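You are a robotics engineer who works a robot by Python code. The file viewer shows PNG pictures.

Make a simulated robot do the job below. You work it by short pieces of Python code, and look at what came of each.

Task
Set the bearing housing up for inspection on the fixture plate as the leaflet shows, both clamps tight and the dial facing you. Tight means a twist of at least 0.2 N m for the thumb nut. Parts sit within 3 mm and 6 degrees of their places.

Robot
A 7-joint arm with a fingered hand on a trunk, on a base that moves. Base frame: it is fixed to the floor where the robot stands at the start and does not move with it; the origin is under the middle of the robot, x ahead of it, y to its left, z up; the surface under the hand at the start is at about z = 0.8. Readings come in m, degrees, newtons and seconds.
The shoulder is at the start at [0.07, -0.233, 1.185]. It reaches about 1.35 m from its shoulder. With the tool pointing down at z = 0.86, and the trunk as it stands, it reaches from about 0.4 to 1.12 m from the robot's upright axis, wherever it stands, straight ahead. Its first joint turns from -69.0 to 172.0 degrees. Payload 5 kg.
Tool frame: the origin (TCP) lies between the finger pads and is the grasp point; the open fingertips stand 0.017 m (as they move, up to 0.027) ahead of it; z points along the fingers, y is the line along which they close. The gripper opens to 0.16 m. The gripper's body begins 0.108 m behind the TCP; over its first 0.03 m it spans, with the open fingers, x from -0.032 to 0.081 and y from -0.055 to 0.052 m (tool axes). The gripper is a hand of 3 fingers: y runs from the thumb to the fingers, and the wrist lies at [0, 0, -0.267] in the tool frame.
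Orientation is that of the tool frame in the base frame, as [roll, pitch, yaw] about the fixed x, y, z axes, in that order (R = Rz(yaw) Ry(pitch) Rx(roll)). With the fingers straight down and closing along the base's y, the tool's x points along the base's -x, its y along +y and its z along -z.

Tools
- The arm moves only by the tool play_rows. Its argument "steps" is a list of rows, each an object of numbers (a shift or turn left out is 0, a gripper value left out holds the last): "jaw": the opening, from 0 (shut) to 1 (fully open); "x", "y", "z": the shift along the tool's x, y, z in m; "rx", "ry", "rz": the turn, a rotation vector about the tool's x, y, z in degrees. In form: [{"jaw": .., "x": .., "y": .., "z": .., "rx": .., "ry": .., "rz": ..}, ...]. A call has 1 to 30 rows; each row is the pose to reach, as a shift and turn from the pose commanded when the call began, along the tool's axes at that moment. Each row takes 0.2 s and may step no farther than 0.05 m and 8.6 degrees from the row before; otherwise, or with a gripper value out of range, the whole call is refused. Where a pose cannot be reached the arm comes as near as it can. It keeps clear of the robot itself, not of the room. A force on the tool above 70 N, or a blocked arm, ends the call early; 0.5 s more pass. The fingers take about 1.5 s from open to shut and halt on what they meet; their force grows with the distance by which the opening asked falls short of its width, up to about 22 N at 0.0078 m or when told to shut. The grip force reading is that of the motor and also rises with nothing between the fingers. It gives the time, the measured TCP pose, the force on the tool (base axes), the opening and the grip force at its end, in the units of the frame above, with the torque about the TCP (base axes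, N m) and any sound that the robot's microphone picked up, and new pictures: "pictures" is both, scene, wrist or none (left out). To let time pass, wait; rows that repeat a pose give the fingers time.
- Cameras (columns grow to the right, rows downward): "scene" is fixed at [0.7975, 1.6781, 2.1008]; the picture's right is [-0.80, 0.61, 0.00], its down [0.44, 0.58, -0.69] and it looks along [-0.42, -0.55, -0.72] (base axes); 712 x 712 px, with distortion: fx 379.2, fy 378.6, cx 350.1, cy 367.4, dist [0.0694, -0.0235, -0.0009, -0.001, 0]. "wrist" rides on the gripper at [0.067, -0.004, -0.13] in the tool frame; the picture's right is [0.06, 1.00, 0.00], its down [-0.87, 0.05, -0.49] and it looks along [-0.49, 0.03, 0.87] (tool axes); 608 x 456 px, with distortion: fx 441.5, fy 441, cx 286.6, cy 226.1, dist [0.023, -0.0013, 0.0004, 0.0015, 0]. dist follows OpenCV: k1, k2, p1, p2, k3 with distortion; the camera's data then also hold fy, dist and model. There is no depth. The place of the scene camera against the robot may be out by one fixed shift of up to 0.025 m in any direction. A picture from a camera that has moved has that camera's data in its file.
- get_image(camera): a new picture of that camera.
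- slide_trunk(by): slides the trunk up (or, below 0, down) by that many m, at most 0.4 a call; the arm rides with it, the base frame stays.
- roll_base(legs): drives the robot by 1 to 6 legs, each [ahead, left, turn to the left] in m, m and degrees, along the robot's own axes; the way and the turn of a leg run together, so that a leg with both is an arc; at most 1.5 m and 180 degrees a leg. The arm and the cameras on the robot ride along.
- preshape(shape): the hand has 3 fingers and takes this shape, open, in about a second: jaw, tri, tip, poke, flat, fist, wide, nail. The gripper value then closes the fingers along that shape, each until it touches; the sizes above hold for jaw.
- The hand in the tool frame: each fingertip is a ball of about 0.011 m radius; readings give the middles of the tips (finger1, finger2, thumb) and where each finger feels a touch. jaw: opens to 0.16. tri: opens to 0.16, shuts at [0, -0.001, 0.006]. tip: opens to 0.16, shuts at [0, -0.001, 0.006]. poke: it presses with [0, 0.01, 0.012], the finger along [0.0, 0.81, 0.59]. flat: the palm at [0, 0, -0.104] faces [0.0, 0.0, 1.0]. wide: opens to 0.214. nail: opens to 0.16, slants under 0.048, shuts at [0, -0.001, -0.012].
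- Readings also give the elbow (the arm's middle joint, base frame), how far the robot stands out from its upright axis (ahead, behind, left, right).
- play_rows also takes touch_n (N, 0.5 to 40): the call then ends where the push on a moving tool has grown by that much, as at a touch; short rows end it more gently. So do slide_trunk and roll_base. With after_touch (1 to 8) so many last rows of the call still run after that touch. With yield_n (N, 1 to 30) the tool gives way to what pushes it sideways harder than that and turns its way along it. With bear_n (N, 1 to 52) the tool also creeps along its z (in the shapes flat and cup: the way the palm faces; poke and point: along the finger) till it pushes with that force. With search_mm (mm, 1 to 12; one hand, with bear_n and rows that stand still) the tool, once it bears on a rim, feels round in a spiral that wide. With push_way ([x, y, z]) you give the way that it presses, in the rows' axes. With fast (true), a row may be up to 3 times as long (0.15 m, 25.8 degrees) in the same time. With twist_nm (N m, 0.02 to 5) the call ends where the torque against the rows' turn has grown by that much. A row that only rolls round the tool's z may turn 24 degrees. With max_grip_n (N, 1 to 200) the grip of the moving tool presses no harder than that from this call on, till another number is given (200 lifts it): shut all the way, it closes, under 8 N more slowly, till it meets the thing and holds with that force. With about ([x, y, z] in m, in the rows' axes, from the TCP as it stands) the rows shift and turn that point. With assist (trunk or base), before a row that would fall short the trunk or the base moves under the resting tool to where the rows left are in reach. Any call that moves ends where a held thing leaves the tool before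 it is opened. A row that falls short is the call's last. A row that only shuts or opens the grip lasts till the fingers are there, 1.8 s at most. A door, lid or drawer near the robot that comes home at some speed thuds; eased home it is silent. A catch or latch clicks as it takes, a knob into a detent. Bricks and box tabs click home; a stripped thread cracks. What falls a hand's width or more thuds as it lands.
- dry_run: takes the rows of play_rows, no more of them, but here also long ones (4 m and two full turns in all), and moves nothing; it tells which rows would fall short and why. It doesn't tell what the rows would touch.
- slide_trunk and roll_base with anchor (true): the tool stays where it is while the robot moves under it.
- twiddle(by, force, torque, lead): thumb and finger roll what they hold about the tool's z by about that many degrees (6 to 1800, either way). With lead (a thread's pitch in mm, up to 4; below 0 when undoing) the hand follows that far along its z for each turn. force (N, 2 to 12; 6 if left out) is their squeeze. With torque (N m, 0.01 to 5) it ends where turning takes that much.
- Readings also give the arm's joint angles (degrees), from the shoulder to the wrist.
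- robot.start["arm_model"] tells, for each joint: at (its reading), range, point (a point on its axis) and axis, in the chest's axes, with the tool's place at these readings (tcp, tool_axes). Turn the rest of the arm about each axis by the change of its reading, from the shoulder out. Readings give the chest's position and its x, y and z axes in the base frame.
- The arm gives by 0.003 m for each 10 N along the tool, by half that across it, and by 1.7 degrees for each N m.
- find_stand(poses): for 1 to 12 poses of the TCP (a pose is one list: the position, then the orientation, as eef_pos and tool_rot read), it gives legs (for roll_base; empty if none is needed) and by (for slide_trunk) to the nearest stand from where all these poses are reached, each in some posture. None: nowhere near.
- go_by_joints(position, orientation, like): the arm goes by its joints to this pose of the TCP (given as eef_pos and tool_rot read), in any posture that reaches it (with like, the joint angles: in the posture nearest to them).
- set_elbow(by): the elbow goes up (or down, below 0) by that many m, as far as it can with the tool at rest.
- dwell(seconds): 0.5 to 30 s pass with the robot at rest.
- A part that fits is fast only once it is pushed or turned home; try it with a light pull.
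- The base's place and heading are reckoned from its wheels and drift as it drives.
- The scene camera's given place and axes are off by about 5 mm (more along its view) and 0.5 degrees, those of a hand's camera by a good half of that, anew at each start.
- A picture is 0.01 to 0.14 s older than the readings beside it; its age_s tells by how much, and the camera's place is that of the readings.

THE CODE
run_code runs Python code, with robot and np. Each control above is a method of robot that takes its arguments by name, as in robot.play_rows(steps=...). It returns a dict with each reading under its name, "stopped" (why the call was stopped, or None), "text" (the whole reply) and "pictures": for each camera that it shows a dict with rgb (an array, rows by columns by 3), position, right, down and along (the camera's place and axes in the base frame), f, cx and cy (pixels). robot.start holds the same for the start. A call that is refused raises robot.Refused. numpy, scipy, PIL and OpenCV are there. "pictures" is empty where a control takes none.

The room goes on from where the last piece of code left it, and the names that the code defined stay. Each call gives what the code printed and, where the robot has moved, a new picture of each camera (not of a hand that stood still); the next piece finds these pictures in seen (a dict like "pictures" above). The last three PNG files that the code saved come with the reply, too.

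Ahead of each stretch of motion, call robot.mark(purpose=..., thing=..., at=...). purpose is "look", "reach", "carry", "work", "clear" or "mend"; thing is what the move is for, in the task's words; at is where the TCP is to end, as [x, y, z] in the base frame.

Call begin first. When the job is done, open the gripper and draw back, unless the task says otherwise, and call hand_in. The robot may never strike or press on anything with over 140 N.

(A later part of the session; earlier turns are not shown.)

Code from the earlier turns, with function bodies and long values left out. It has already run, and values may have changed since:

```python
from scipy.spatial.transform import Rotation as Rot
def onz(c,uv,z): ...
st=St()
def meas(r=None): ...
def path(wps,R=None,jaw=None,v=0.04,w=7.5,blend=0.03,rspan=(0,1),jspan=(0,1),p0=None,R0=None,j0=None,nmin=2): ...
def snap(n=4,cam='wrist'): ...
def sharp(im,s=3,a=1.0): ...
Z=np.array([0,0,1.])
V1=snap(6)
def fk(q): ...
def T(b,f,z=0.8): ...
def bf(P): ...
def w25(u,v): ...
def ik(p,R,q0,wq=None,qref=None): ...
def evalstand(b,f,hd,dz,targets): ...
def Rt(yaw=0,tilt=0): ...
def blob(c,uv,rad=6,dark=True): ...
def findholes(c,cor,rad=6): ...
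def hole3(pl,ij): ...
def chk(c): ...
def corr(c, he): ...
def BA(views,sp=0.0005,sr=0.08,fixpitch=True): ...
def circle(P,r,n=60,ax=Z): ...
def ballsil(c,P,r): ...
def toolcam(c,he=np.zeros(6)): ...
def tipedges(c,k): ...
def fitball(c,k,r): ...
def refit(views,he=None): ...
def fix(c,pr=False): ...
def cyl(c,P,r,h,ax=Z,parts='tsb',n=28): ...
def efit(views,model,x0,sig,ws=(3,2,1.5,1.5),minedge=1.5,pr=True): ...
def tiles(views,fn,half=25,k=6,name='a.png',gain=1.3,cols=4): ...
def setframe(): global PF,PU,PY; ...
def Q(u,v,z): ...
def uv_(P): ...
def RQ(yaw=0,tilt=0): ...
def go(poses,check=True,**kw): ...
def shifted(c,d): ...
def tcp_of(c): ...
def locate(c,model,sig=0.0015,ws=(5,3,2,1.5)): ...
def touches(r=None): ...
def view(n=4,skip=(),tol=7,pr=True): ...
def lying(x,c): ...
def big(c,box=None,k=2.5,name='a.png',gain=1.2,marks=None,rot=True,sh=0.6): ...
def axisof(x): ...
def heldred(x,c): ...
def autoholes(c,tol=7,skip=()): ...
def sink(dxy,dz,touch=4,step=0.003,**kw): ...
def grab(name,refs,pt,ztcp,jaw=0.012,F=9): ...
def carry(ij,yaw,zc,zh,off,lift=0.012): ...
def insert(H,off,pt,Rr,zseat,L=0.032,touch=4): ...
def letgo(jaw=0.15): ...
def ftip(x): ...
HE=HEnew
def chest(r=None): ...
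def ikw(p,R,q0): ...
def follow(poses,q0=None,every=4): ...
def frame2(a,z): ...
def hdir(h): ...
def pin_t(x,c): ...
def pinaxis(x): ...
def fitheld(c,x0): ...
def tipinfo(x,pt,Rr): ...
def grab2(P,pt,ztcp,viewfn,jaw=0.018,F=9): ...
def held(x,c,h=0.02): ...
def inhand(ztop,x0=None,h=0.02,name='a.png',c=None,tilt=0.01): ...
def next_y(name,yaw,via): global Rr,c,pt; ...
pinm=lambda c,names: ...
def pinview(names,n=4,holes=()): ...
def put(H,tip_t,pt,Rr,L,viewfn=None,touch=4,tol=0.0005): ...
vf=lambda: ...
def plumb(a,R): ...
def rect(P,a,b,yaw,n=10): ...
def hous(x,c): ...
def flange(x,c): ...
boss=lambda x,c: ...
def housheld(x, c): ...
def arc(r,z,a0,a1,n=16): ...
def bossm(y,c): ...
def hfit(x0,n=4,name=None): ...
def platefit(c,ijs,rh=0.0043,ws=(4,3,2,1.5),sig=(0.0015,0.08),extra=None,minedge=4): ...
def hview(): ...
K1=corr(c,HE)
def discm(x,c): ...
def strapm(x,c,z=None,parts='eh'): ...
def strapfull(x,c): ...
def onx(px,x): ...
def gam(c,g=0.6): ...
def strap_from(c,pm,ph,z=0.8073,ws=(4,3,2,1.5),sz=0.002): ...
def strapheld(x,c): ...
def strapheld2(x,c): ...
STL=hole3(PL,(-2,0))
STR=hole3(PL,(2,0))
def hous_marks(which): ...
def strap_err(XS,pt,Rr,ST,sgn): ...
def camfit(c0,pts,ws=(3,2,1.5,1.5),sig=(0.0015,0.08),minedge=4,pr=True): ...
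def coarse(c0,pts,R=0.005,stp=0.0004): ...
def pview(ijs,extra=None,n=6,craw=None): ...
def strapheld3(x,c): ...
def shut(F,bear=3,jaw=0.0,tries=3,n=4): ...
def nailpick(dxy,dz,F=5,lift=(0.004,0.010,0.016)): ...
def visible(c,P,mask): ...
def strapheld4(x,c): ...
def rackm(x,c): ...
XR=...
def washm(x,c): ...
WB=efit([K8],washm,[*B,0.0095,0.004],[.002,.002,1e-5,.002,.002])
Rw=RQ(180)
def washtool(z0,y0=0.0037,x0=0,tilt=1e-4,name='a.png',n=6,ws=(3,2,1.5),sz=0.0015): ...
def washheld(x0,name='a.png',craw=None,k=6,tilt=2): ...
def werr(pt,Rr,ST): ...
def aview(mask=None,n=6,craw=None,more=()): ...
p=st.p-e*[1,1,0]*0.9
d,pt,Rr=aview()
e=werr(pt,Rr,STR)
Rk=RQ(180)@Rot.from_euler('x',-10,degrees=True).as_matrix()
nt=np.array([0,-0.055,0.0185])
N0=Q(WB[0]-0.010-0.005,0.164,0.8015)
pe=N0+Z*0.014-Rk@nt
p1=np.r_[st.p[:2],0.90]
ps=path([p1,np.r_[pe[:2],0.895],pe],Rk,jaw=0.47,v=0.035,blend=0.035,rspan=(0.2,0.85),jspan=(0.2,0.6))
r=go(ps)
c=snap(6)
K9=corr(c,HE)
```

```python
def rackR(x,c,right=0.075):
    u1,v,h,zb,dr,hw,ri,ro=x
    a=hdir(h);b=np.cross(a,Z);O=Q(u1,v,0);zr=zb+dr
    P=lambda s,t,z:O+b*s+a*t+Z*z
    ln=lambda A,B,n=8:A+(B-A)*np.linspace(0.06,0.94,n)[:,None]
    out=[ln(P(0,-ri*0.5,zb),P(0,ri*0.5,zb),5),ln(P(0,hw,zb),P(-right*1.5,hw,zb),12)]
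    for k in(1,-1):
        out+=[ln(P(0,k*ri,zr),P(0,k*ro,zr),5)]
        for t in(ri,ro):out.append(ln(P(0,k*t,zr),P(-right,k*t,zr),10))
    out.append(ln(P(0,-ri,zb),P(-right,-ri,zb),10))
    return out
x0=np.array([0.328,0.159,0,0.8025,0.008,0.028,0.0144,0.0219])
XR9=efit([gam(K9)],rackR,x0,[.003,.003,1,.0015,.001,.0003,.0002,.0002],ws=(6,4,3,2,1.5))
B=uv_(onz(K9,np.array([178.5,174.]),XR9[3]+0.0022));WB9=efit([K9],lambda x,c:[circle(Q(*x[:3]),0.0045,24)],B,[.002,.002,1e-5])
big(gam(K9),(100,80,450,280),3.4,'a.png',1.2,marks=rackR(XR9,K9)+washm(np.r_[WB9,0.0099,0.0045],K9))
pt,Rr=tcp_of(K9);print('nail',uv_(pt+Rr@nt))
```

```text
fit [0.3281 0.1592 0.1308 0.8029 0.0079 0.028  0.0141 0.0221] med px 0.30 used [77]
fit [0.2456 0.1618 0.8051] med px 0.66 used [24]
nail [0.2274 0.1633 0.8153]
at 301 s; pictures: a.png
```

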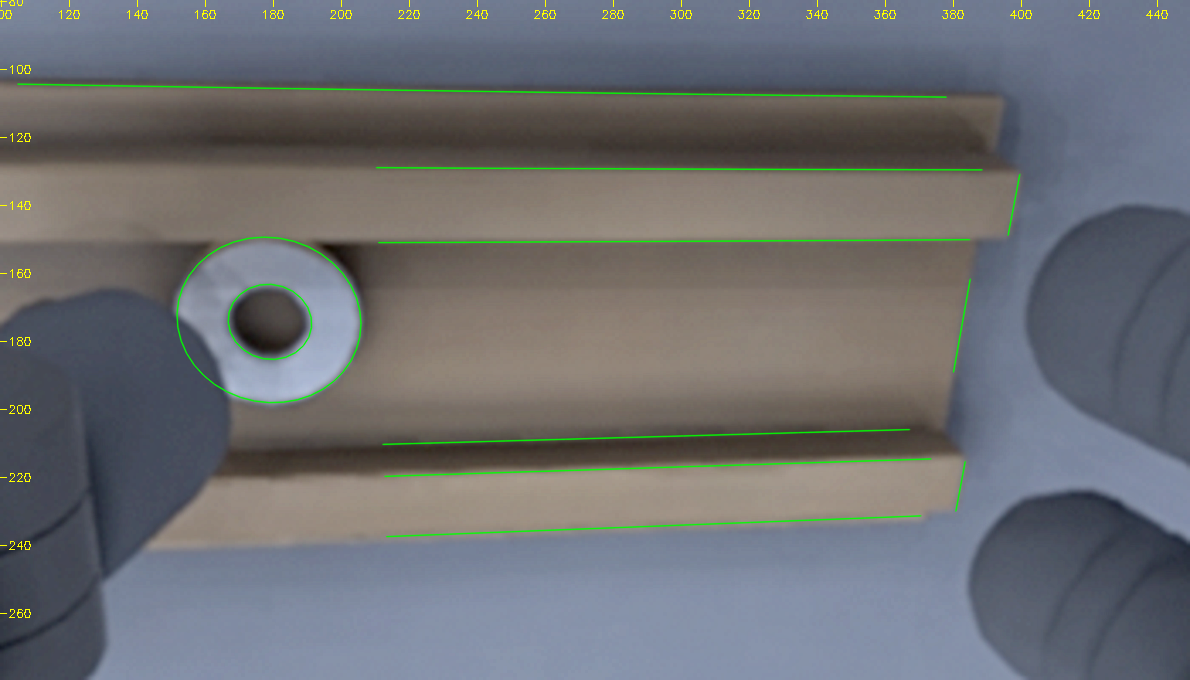

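```python
dxy=PU*0.002-PF*0.003
go([(st.p+dxy-Z*0.005,st.R)],quiet=True)
r=sink(np.zeros(3),-0.012,touch=1.5,step=0.002);print(r['fingertips'])
assert r['stopped']
p0=st.p.copy();n=10
robot.mark(purpose='work',thing=st.thing,at=(p0+PU*0.072).tolist())
s_=np.cumsum([0.4,0.7,1,1,1,1,1,1,0.7,0.4]);s_/=s_[-1]
r=go([(p0+PU*0.072*k,Rk) for k in s_],bear_n=1.5)
c=snap(6);K10=corr(c,HE)
big(gam(K10),(0,80,450,330),2.7,'a.png',1.2,marks=rackR(XR9,K10))
```

```text
t 303.6 stop stopped in row 6: the force on the tool changed by as much as was asked; the commanded pose now lies on the row's line, as far along as the tool got | p [0.5192, -0.326, 0.8303] rot [170.1, 0.0, -30.7] F [0.2, 0.1, 0.0] T [0.03, -0.01, 0.03] w 0.0731 ff 0.1
    joint angles: [84.1, 54.2, -121.7, 101.9, -61.9, -17.9, -133.6] | joints allow a turn about the tool's z of: [310.0, -40.0] | stopped in row 6: the force on the tool changed by as much as was asked; the commanded pose now lies on the row's line, as far along as the tool got
    tcp [0.28   0.164  0.8303] cmd [0.28   0.164  0.8303] elbow [ 0.4876 -0.0417  1.4417]
[[0.0152, 0.0486, 0.0059], [-0.0151, 0.0483, 0.0065], [-0.0001, -0.0488, 0.0038]]
t 306.0 stop None | p [0.4806, -0.3867, 0.8326] rot [170.2, 0.0, -30.4] F [0.6, 0.2, 0.6] T [0.01, -0.02, -0.02] w 0.0728 ff 0.0
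    joint angles: [84.5, 59.1, -121.8, 98.8, -60.3, -16.2, -141.8] | joints allow a turn about the tool's z of: [320.0, -30.0]
    tcp [0.3519 0.1617 0.8326] cmd [0.3519 0.1617 0.8326] elbow [ 0.5157 -0.0754  1.4432]
at 306 s; pictures: scene, wrist, a.png
```

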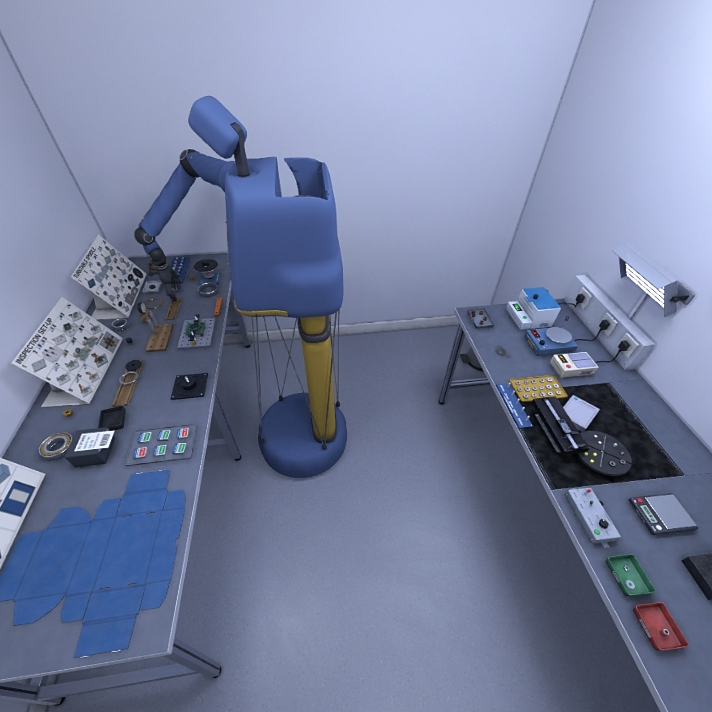

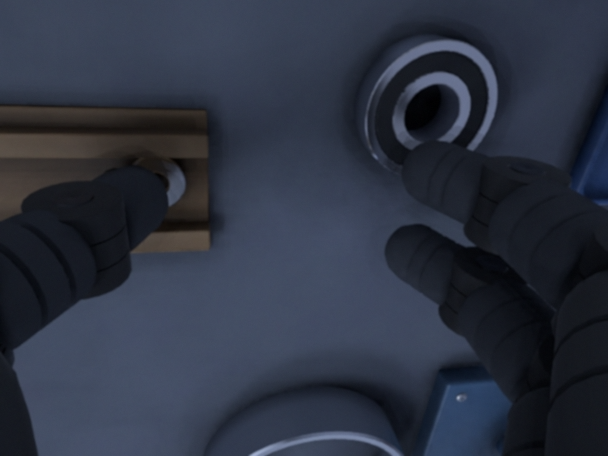

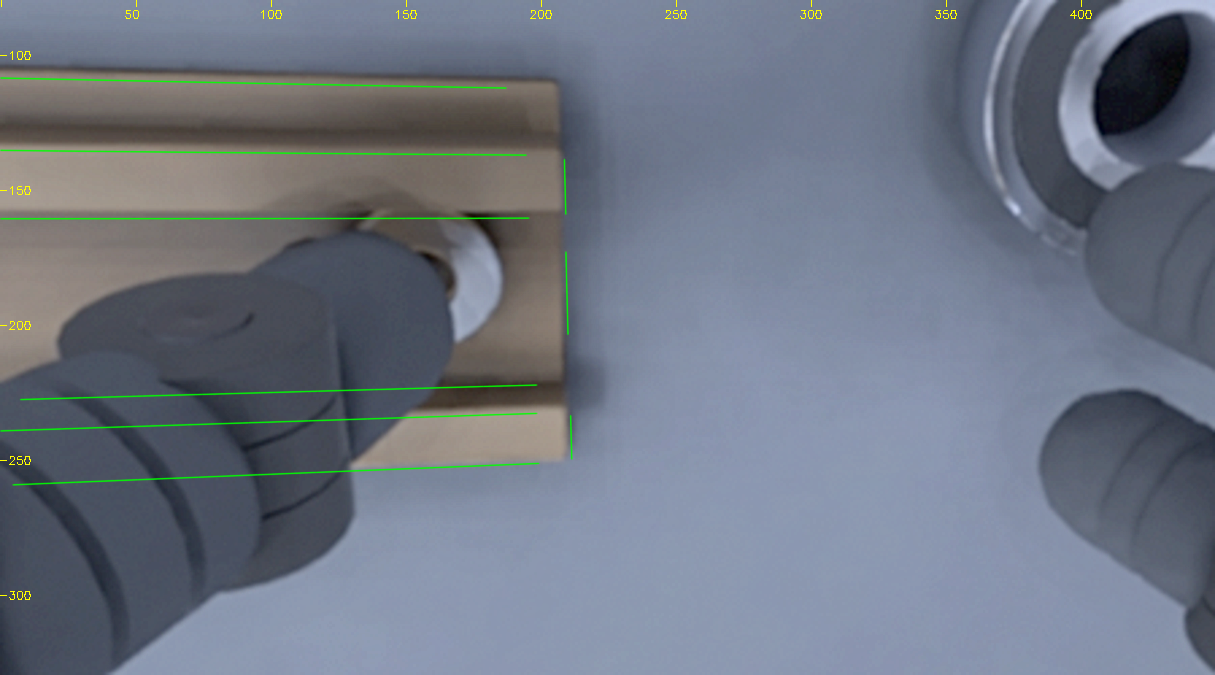

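```python
p0=st.p.copy()
r=go([(p0+PU*0.003,Rk),(p0+PU*0.0065,Rk)],bear_n=1.5,quiet=True)
XR10=efit([gam(K10)],lambda x,c:rackR(x,c,0.012),XR9,[.003,.003,.3,.001,.0003,.0003,.0002,.0002],ws=(4,3,2,1.5))
e_=onz(K10,np.array([185.,181.]),XR10[3]+0.0022);print('leading edge',uv_(e_))
uend=XR10[0];vw=uv_(e_)[1];zf=XR10[3]
robot.mark(purpose='reach',thing=st.thing,at=Q(uend-0.0045,vw,zf).tolist())
pe=Q(uend-0.010,vw,zf+0.012)
pm=Q(uend+0.002,vw,0.84)
ps=[(st.p+Z*0.005-PU*0.002,Rk)]+path([pm,np.r_[pe[:2],0.835]],RQ(180),jaw=0.145,v=0.010,p0=st.p+Z*0.005-PU*0.002,blend=0.01,nmin=5)
r=go(ps+[(np.r_[pe[:2],0.83],Rw),(np.r_[pe[:2],0.822],Rw),(pe,Rw)]);print(r['fingertips'])
xw,craw=washtool(0.010,y0=-0.002);K11=corr(craw,HE)
XR11=efit([gam(K11)],lambda x,c:rackR(x,c,0.03)[1:5],XR10,[.003,.003,.3,.001,.0003,.0003,.0002,.0002],ws=(6,4,3,2,1.5))
big(gam(K11),(150,80,450,330),3.6,'b.png',1.2,marks=rackR(XR11,K11,0.03))
pt,Rr=tcp_of(K11);print('end in tool',Rr.T@(Q(XR11[0],XR11[1],XR11[3])-pt))
```

```text
fit [ 0.3275  0.16   -0.1801  0.8031  0.0077  0.0281  0.014   0.0222] med px 0.26 used [77]
leading edge [0.3195 0.1633 0.8053]
t 309.2 stop None | p [0.4998, -0.3589, 0.8139] rot [179.9, 0.0, -30.9] F [0.6, 0.4, 0.9] T [0.02, -0.01, 0.04] w 0.0226 ff 0.1
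    joint angles: [81.4, 60.5, -119.1, 97.4, -54.3, -9.0, -145.4] | joints allow a turn about the tool's z of: [320.0, -30.0]
    tcp [0.3182 0.164  0.8139] cmd [0.3175 0.1633 0.8151] elbow [ 0.5228 -0.0925  1.429 ]
[[0.0153, 0.0215, -0.0121], [-0.0153, 0.0214, -0.0116], [-0.0002, -0.0224, -0.0129]]
fit [-0.0029  0.0005  0.0119 -0.      0.    ] med px 0.45 used [62]
fit [0.3275 0.1601 0.0554 0.803  0.0077 0.0281 0.0142 0.0221] med px 0.13 used [37]
end in tool [-0.004   0.0113  0.0111]
at 309 s; pictures: scene, wrist, a.png, b.png
```

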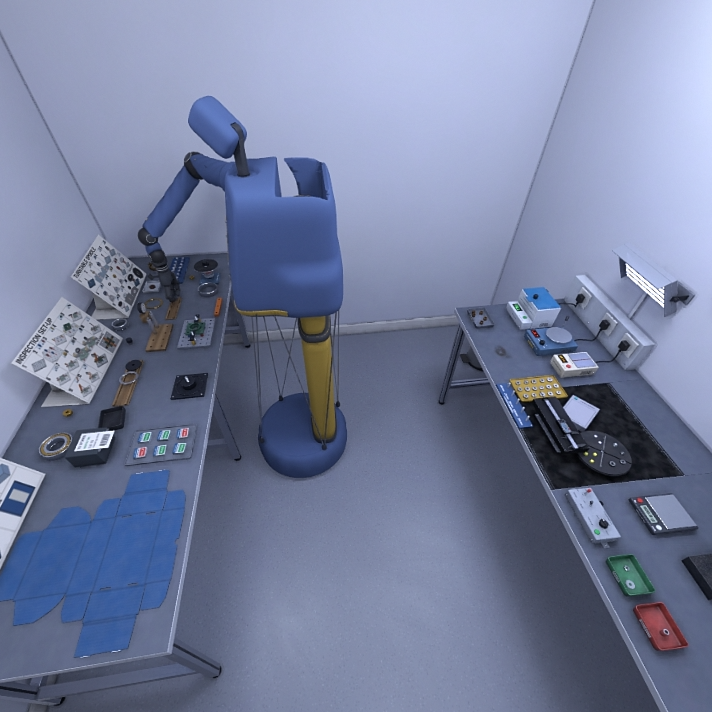

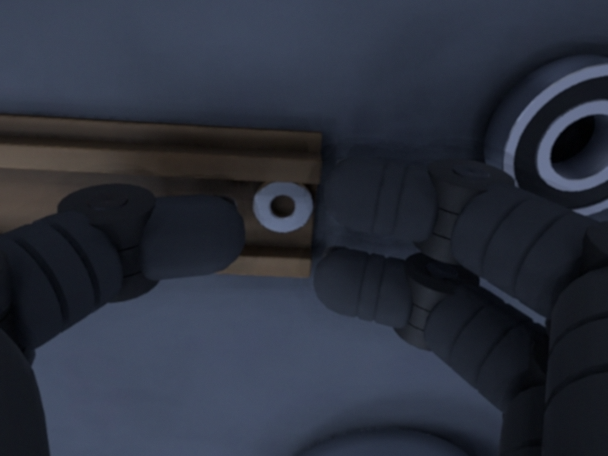

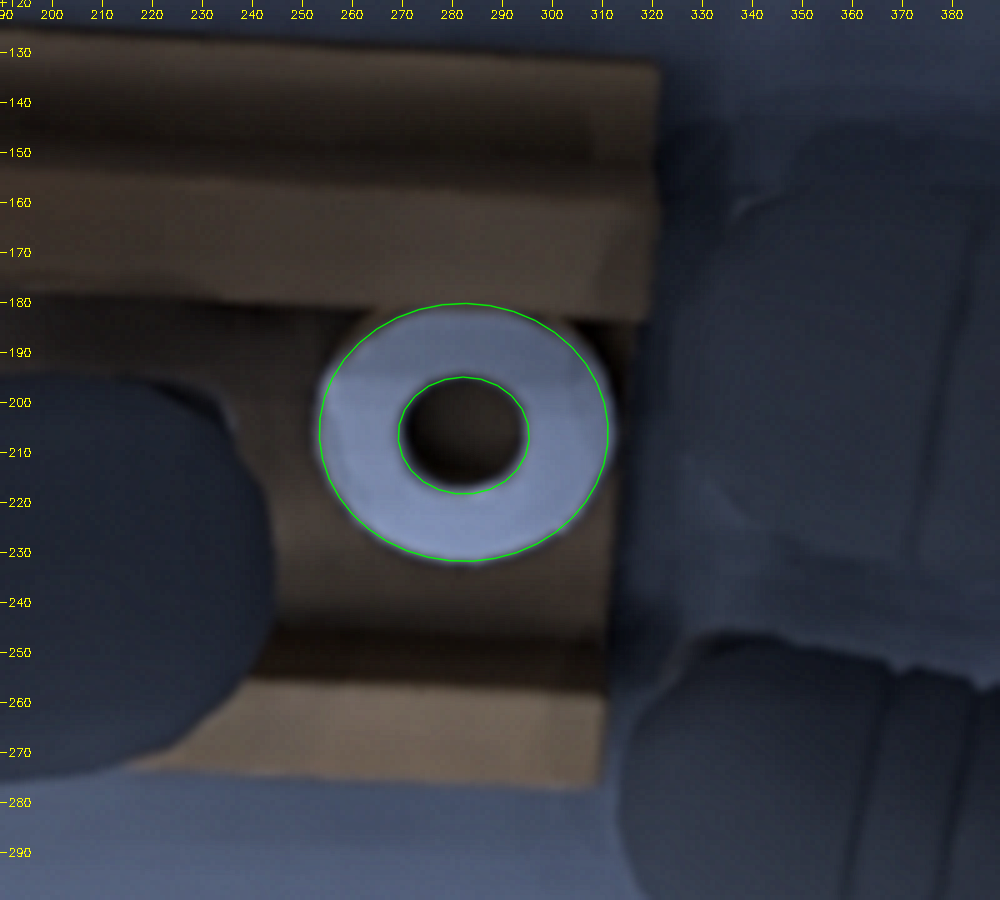

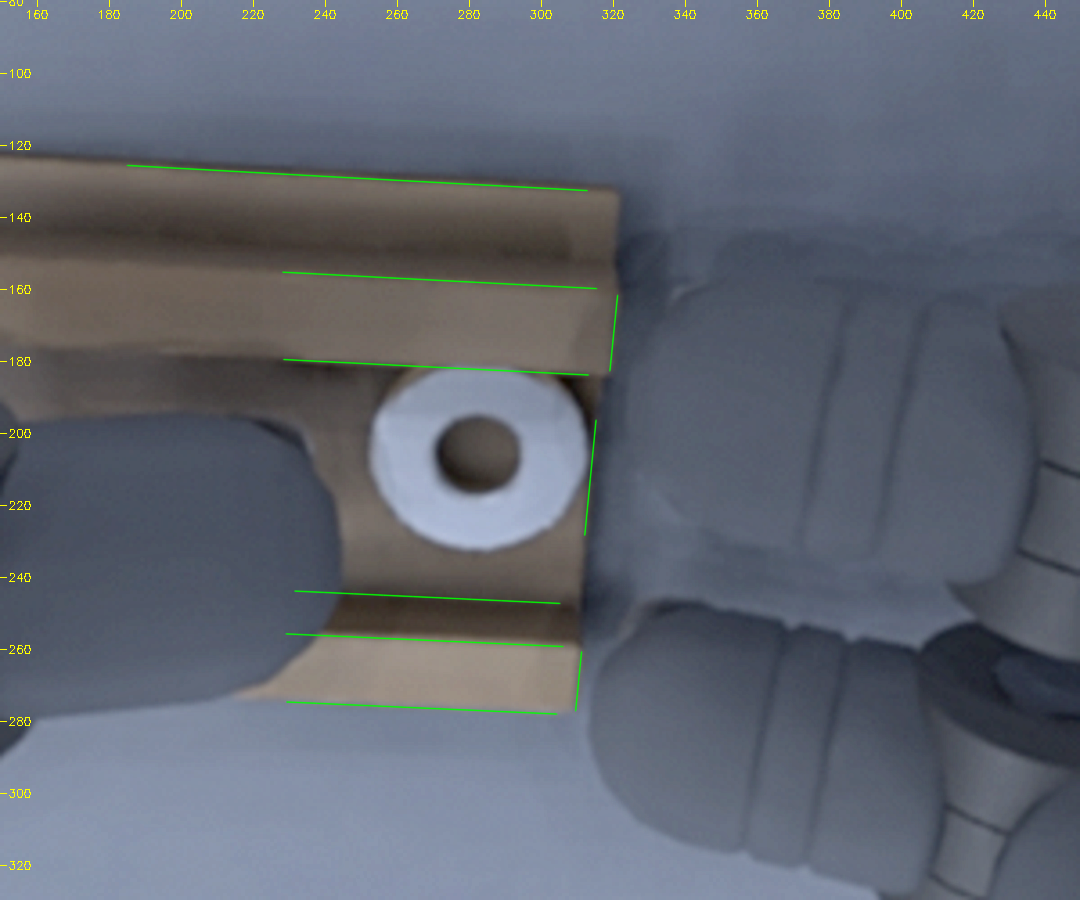

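```python
dxy=st.R@np.array([-0.0023,0.002,0])
go([(st.p+dxy-Z*0.001,st.R)],quiet=True)
r=sink(np.zeros(3),-0.015,touch=1.5,step=0.002);print(r['fingertips'])
xw,craw=washtool(-0.0036,y0=-0.002,sz=0.0004);K11=corr(craw,HE)
XR11=efit([gam(K11)],lambda x,c:rackR(x,c,0.03)[1:5],XR11,[.003,.003,.3,.001,.0003,.0003,.0002,.0002],ws=(6,4,3,2,1.5))
big(gam(K11),(150,80,450,330),3.6,'b.png',1.2,marks=rackR(XR11,K11,0.03))
pt,Rr=tcp_of(K11);print('end in tool',Rr.T@(Q(XR11[0],XR11[1],XR11[3])-pt))
```

```text
t 312.0 stop stopped in row 8: the force on the tool changed by as much as was asked; the commanded pose now lies on the row's line, as far along as the tool got | p [0.4963, -0.3582, 0.8022] rot [-180.0, 0.0, -30.8] F [0.7, 0.2, 1.1] T [0.03, -0.04, 0.04] w 0.0228 ff 0.0
    touch: [-, -, [-0.0001, -0.0233, -0.0006]] | joint angles: [80.3, 60.3, -119.1, 96.6, -53.2, -9.1, -146.0] | joints allow a turn about the tool's z of: [330.0, -30.0] | stopped in row 8: the force on the tool changed by as much as was asked; the commanded pose now lies on the row's line, as far along as the tool got
    tcp [0.3194 0.1607 0.8022] cmd [0.3194 0.1607 0.8022] elbow [ 0.5234 -0.0908  1.4253]
[[0.0154, 0.0221, -0.0117], [-0.0145, 0.0218, -0.0122], [-0.0002, -0.0224, -0.0129]]
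fit [-0.0002 -0.001  -0.0002  0.      0.    ] med px 0.20 used [62]
fit [0.3275 0.1599 0.0555 0.803  0.0077 0.0282 0.0142 0.022 ] med px 0.08 used [37]
end in tool [-0.0016  0.0099 -0.0002]
at 312 s; pictures: scene, wrist, a.png, b.png
```

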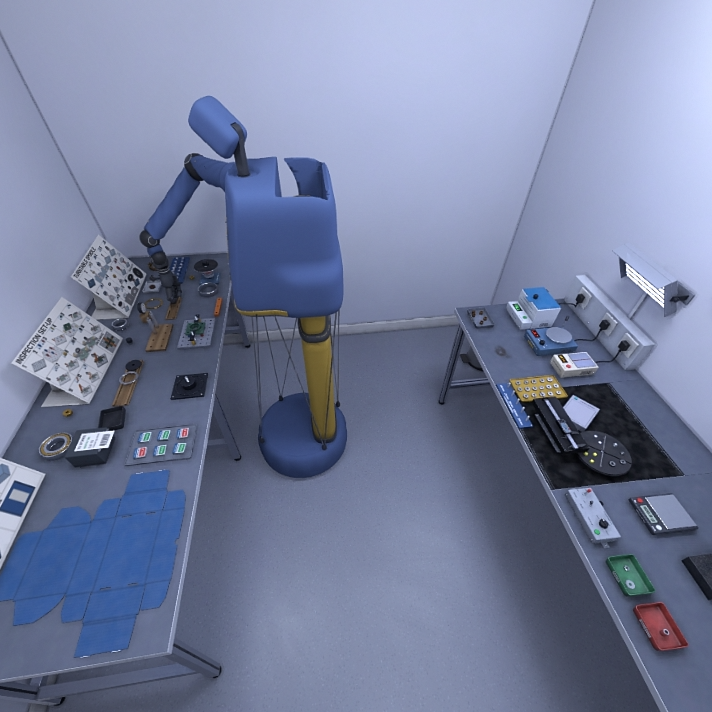

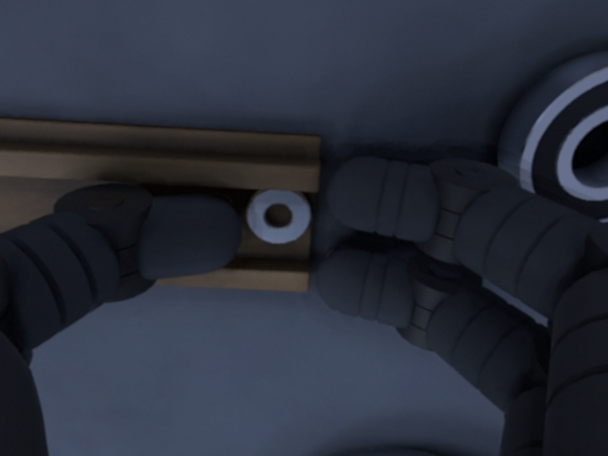

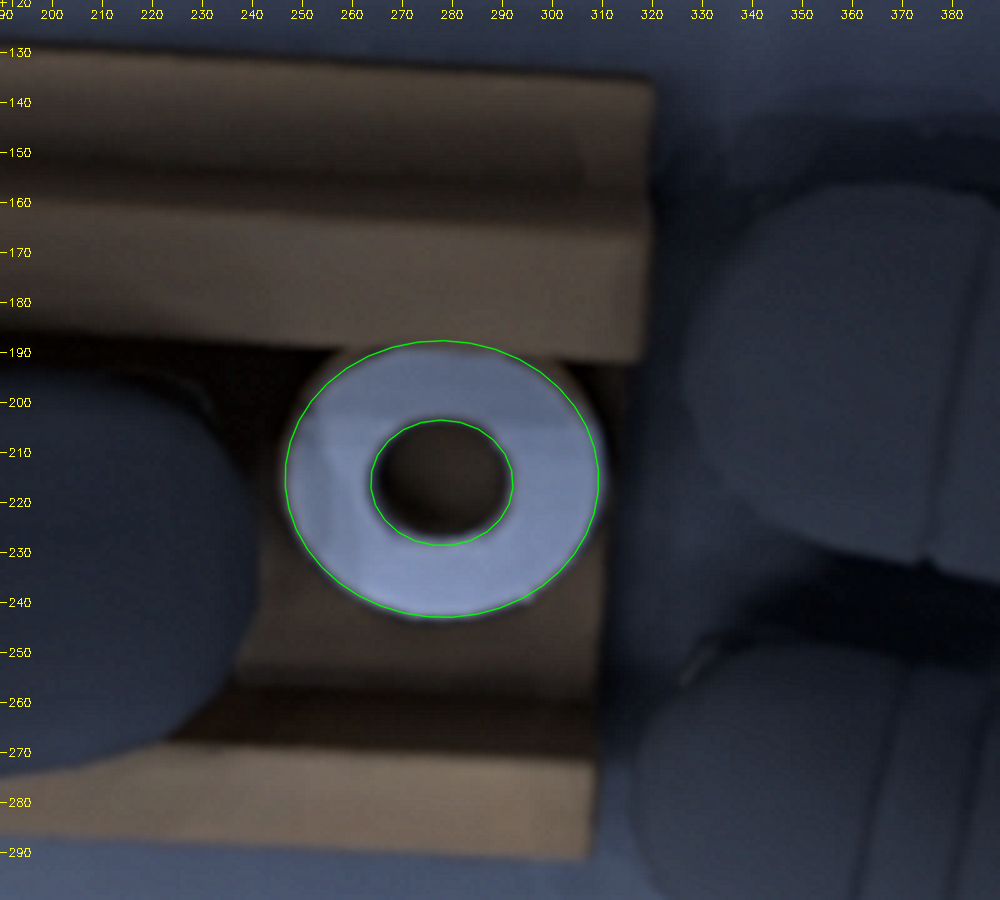

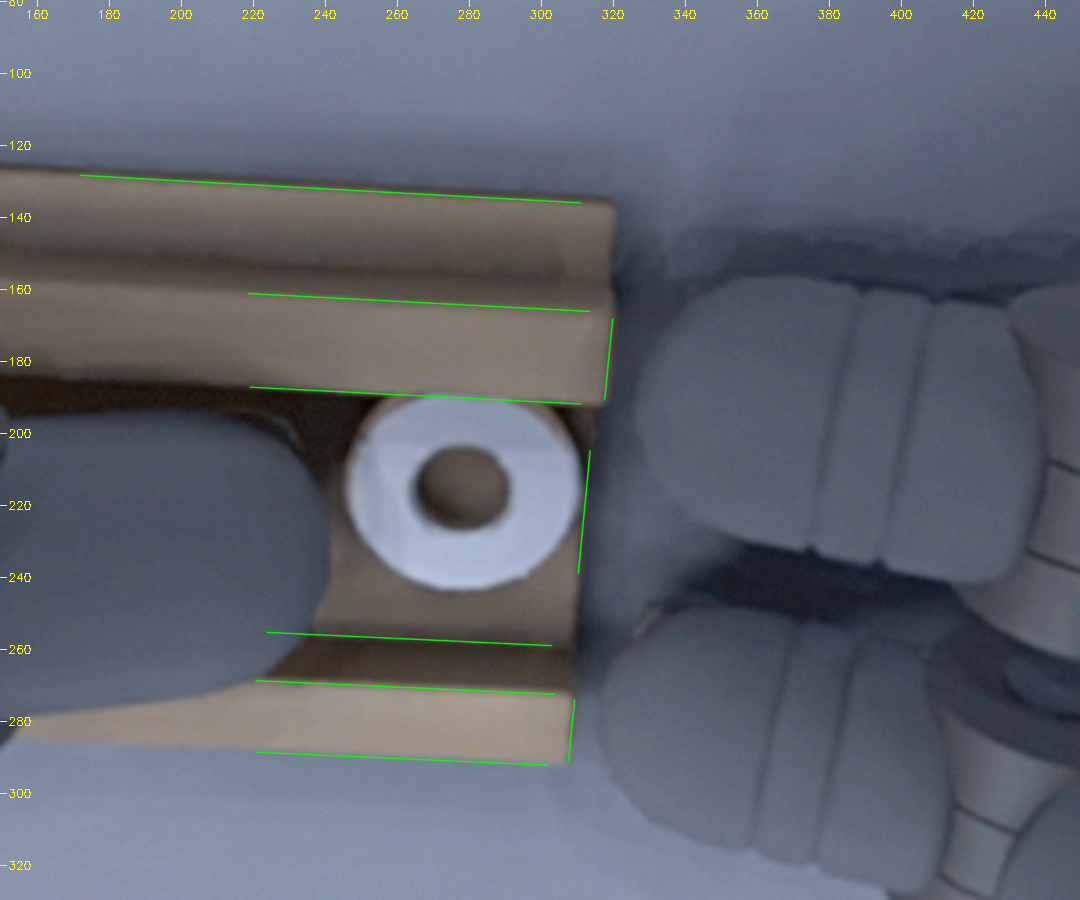

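```python
p=st.p+st.R@np.array([0.0003,0.0042,0])
r=go([(st.p+(p-st.p)*0.6,st.R),(p,st.R),(p,st.R,0.08),(p,st.R,0.015),(p,st.R,0.015),(p,st.R,0.015),(p,st.R,0.015)],max_grip_n=3,bear_n=1,check=False);print(r['fingertips'])
craw=snap(6);big(gam(craw),(200,120,380,300),6,'a.png',1.3)
```

```text
t 314.7 stop None | p [0.4934, -0.3624, 0.8012] rot [179.9, 0.0, -30.9] F [-0.5, -0.6, 0.2] T [0.04, 0.01, 0.0] w 0.0083 ff 2.5
    mean force: [-0.42, -0.58, 0.39] | touch: [[0.0114, 0.0073, -0.0047], [-0.0114, 0.0065, -0.0047], [-0.0017, -0.0066, -0.0029]] | joint angles: [80.3, 60.6, -119.1, 96.4, -53.2, -9.0, -146.4] | joints allow a turn about the tool's z of: [330.0, -30.0]
    tcp [0.3244 0.1603 0.8012] cmd [0.3244 0.1603 0.8012] elbow [ 0.5214 -0.0924  1.4241]
[[0.0147, 0.0147, -0.0119], [-0.0153, 0.0151, -0.0116], [0.0002, -0.0144, -0.0139]]
at 315 s; pictures: scene, wrist, a.png
```

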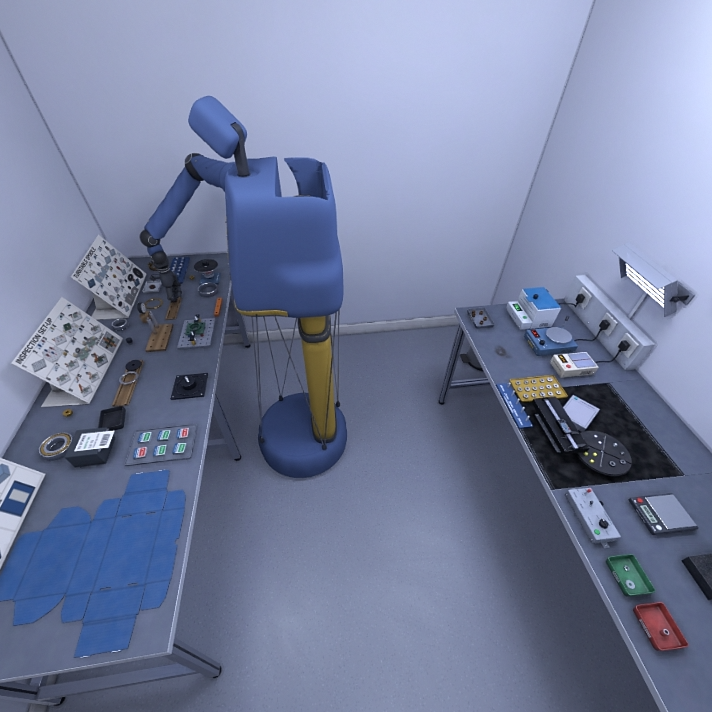

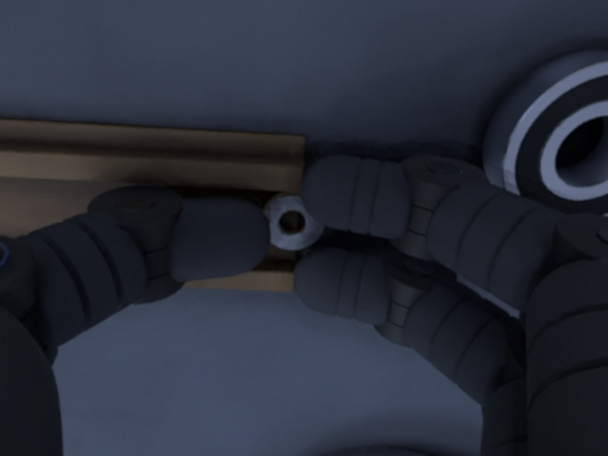

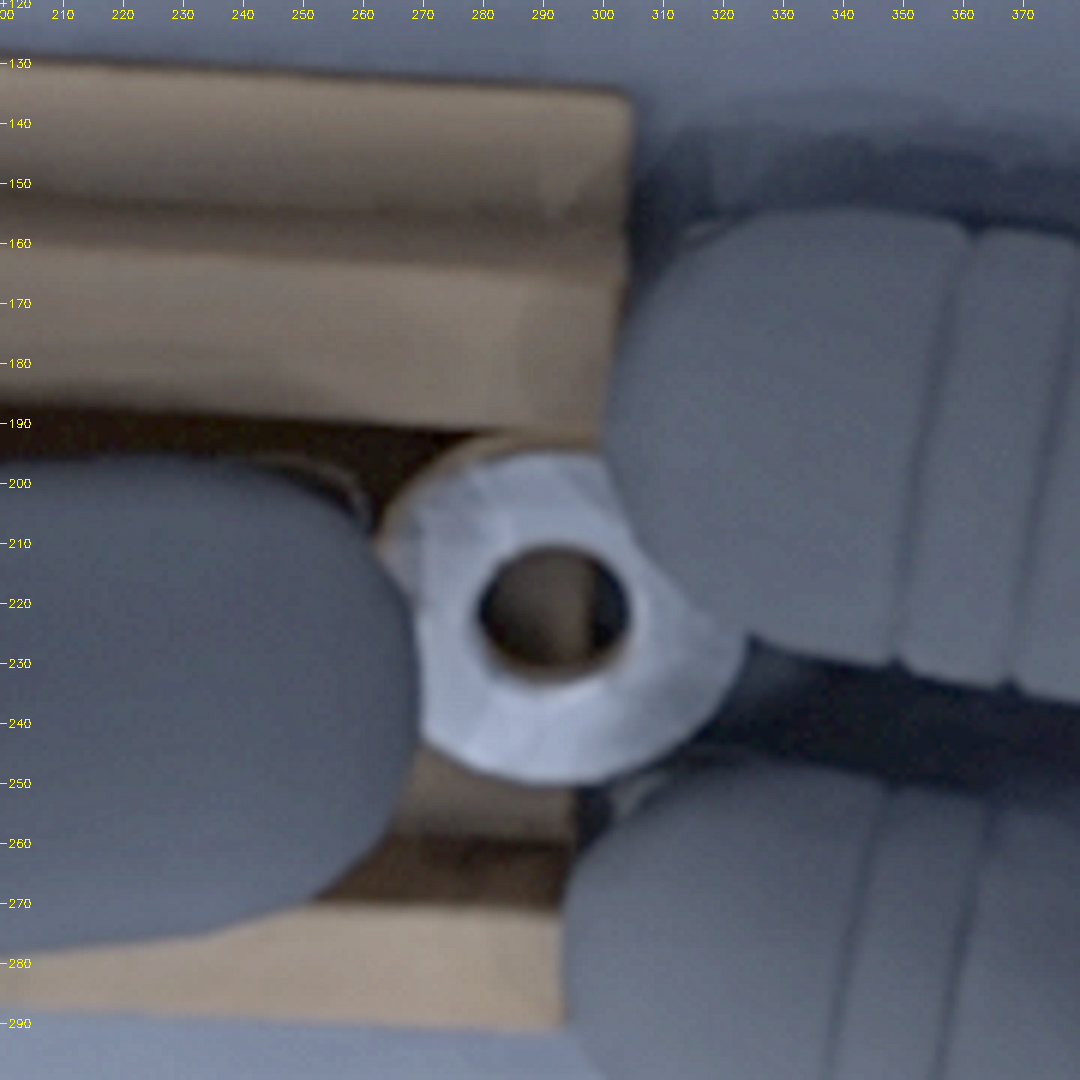

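```python
robot.mark(purpose='carry',thing=st.thing,at=np.r_[STL[:2],0.851].tolist())
p0=st.p.copy();r=go([(p0+PU*0.001,st.R),(p0+PU*0.002+Z*0.0005,st.R),(p0+PU*0.003+Z*0.003,st.R),(p0+PU*0.003+Z*0.008,st.R),(p0+PU*0.003+Z*0.016,st.R)]);print(r['fingertips'])
XW=washheld([0,0.0036,-0.0036,0,0,0.0045],k=9)
```

```text
t 316.2 stop None | p [0.4936, -0.3658, 0.8185] rot [179.9, -0.1, -30.9] F [-0.3, 0.0, -0.6] T [0.02, -0.01, 0.0] w 0.0082 ff 3.3
    touch: [[0.0086, 0.0075, -0.0019], [-0.009, 0.0072, -0.0009], [-0.0006, -0.0067, -0.0026]] | joint angles: [81.5, 61.5, -118.6, 97.4, -54.6, -8.8, -146.3] | joints allow a turn about the tool's z of: [320.0, -30.0]
    tcp [0.3273 0.1622 0.8185] cmd [0.3274 0.1603 0.8172] elbow [ 0.5263 -0.1005  1.4332]
[[0.0148, 0.0138, -0.0124], [-0.0153, 0.0151, -0.0116], [0.0001, -0.015, -0.0126]]
fit [-0.0004  0.0032 -0.0034 -4.0679 -0.9536  0.0041] med px 0.13 used [48]
at 316 s; pictures: scene, wrist, a.png
```

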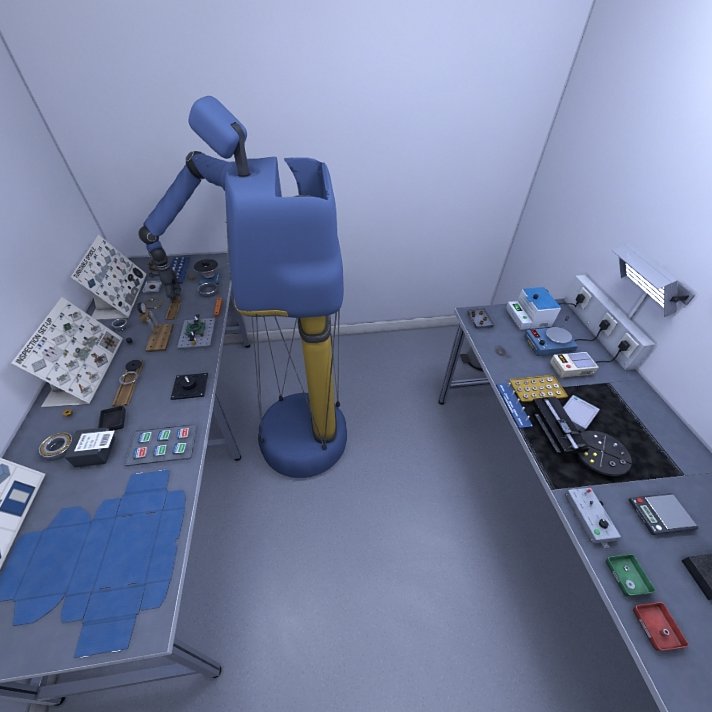

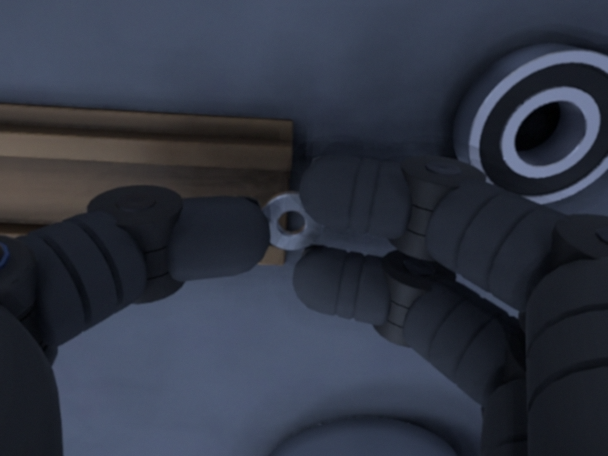

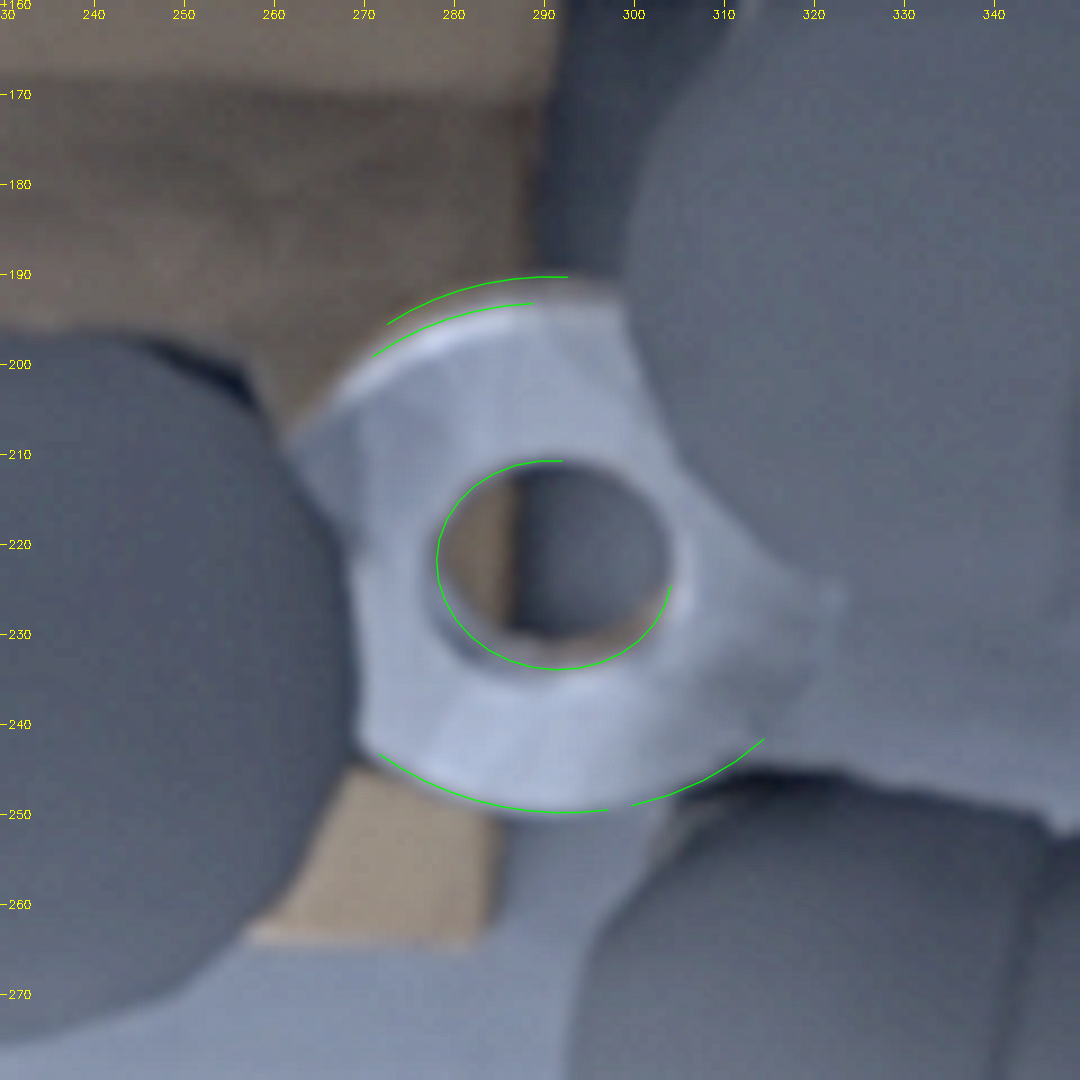

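```python
wt=np.array([-0.0004,0.0032,-0.0034]);R9=RQ(90)
pe=np.r_[STL[:2],0.870+0.002+0.0045]-R9@wt
ps=path([np.r_[st.p[:2],0.885],Q(0.12,0.04,0.905),np.r_[pe[:2],0.905],pe],R9,v=0.03,blend=0.035,rspan=(0.15,0.85))
r=go(ps);print(r['fingertips'])
craw=snap(6);XW=washheld([*wt,-2,0,0.0042],'b.png',craw,k=8)
d,pt,Rr=aview(craw=craw);e=werr(pt,Rr,STL)
big(d,None,2,'a.png',1.4,marks=d['pts']+[circle(np.r_[STL[:2],0.870],0.003,24)])
```

```text
t 320.5 stop None | p [0.5536, 0.049, 0.873] rot [179.7, 0.2, -120.5] F [-0.7, 0.5, -0.4] T [-0.01, 0.02, -0.03] w 0.0077 ff 3.7
    touch: [[0.0091, 0.0064, -0.0026], [-0.0096, 0.007, -0.0015], [-0.0009, -0.0073, -0.0025]] | joint angles: [78.4, 34.3, -115.2, 125.6, -68.9, -26.0, -2.2] | joints allow a turn about the tool's z of: [170.0, -170.0]
    tcp [-0.0603  0.0028  0.873 ] cmd [-0.0596  0.0032  0.8731] elbow [0.3322 0.0718 1.3824]
[[0.0148, 0.0138, -0.0124], [-0.0153, 0.0151, -0.0116], [0.0001, -0.015, -0.0126]]
fit [-0.0013  0.0032 -0.0025 -0.0382  0.9792  0.0046] med px 0.09 used [46]
6 marks
fit [ 0.     -0.0004 -0.      0.0469 -0.0981 -0.0055] med px 0.23 used [105]
tcp [-0.0594  0.0039  0.872 ] cmd [-0.0596  0.0032  0.8731] meas [-0.0603  0.0028  0.873 ]
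washer - stud [0.0002 0.0007 0.8754]
at 321 s; pictures: scene, wrist, b.png, a.png
```

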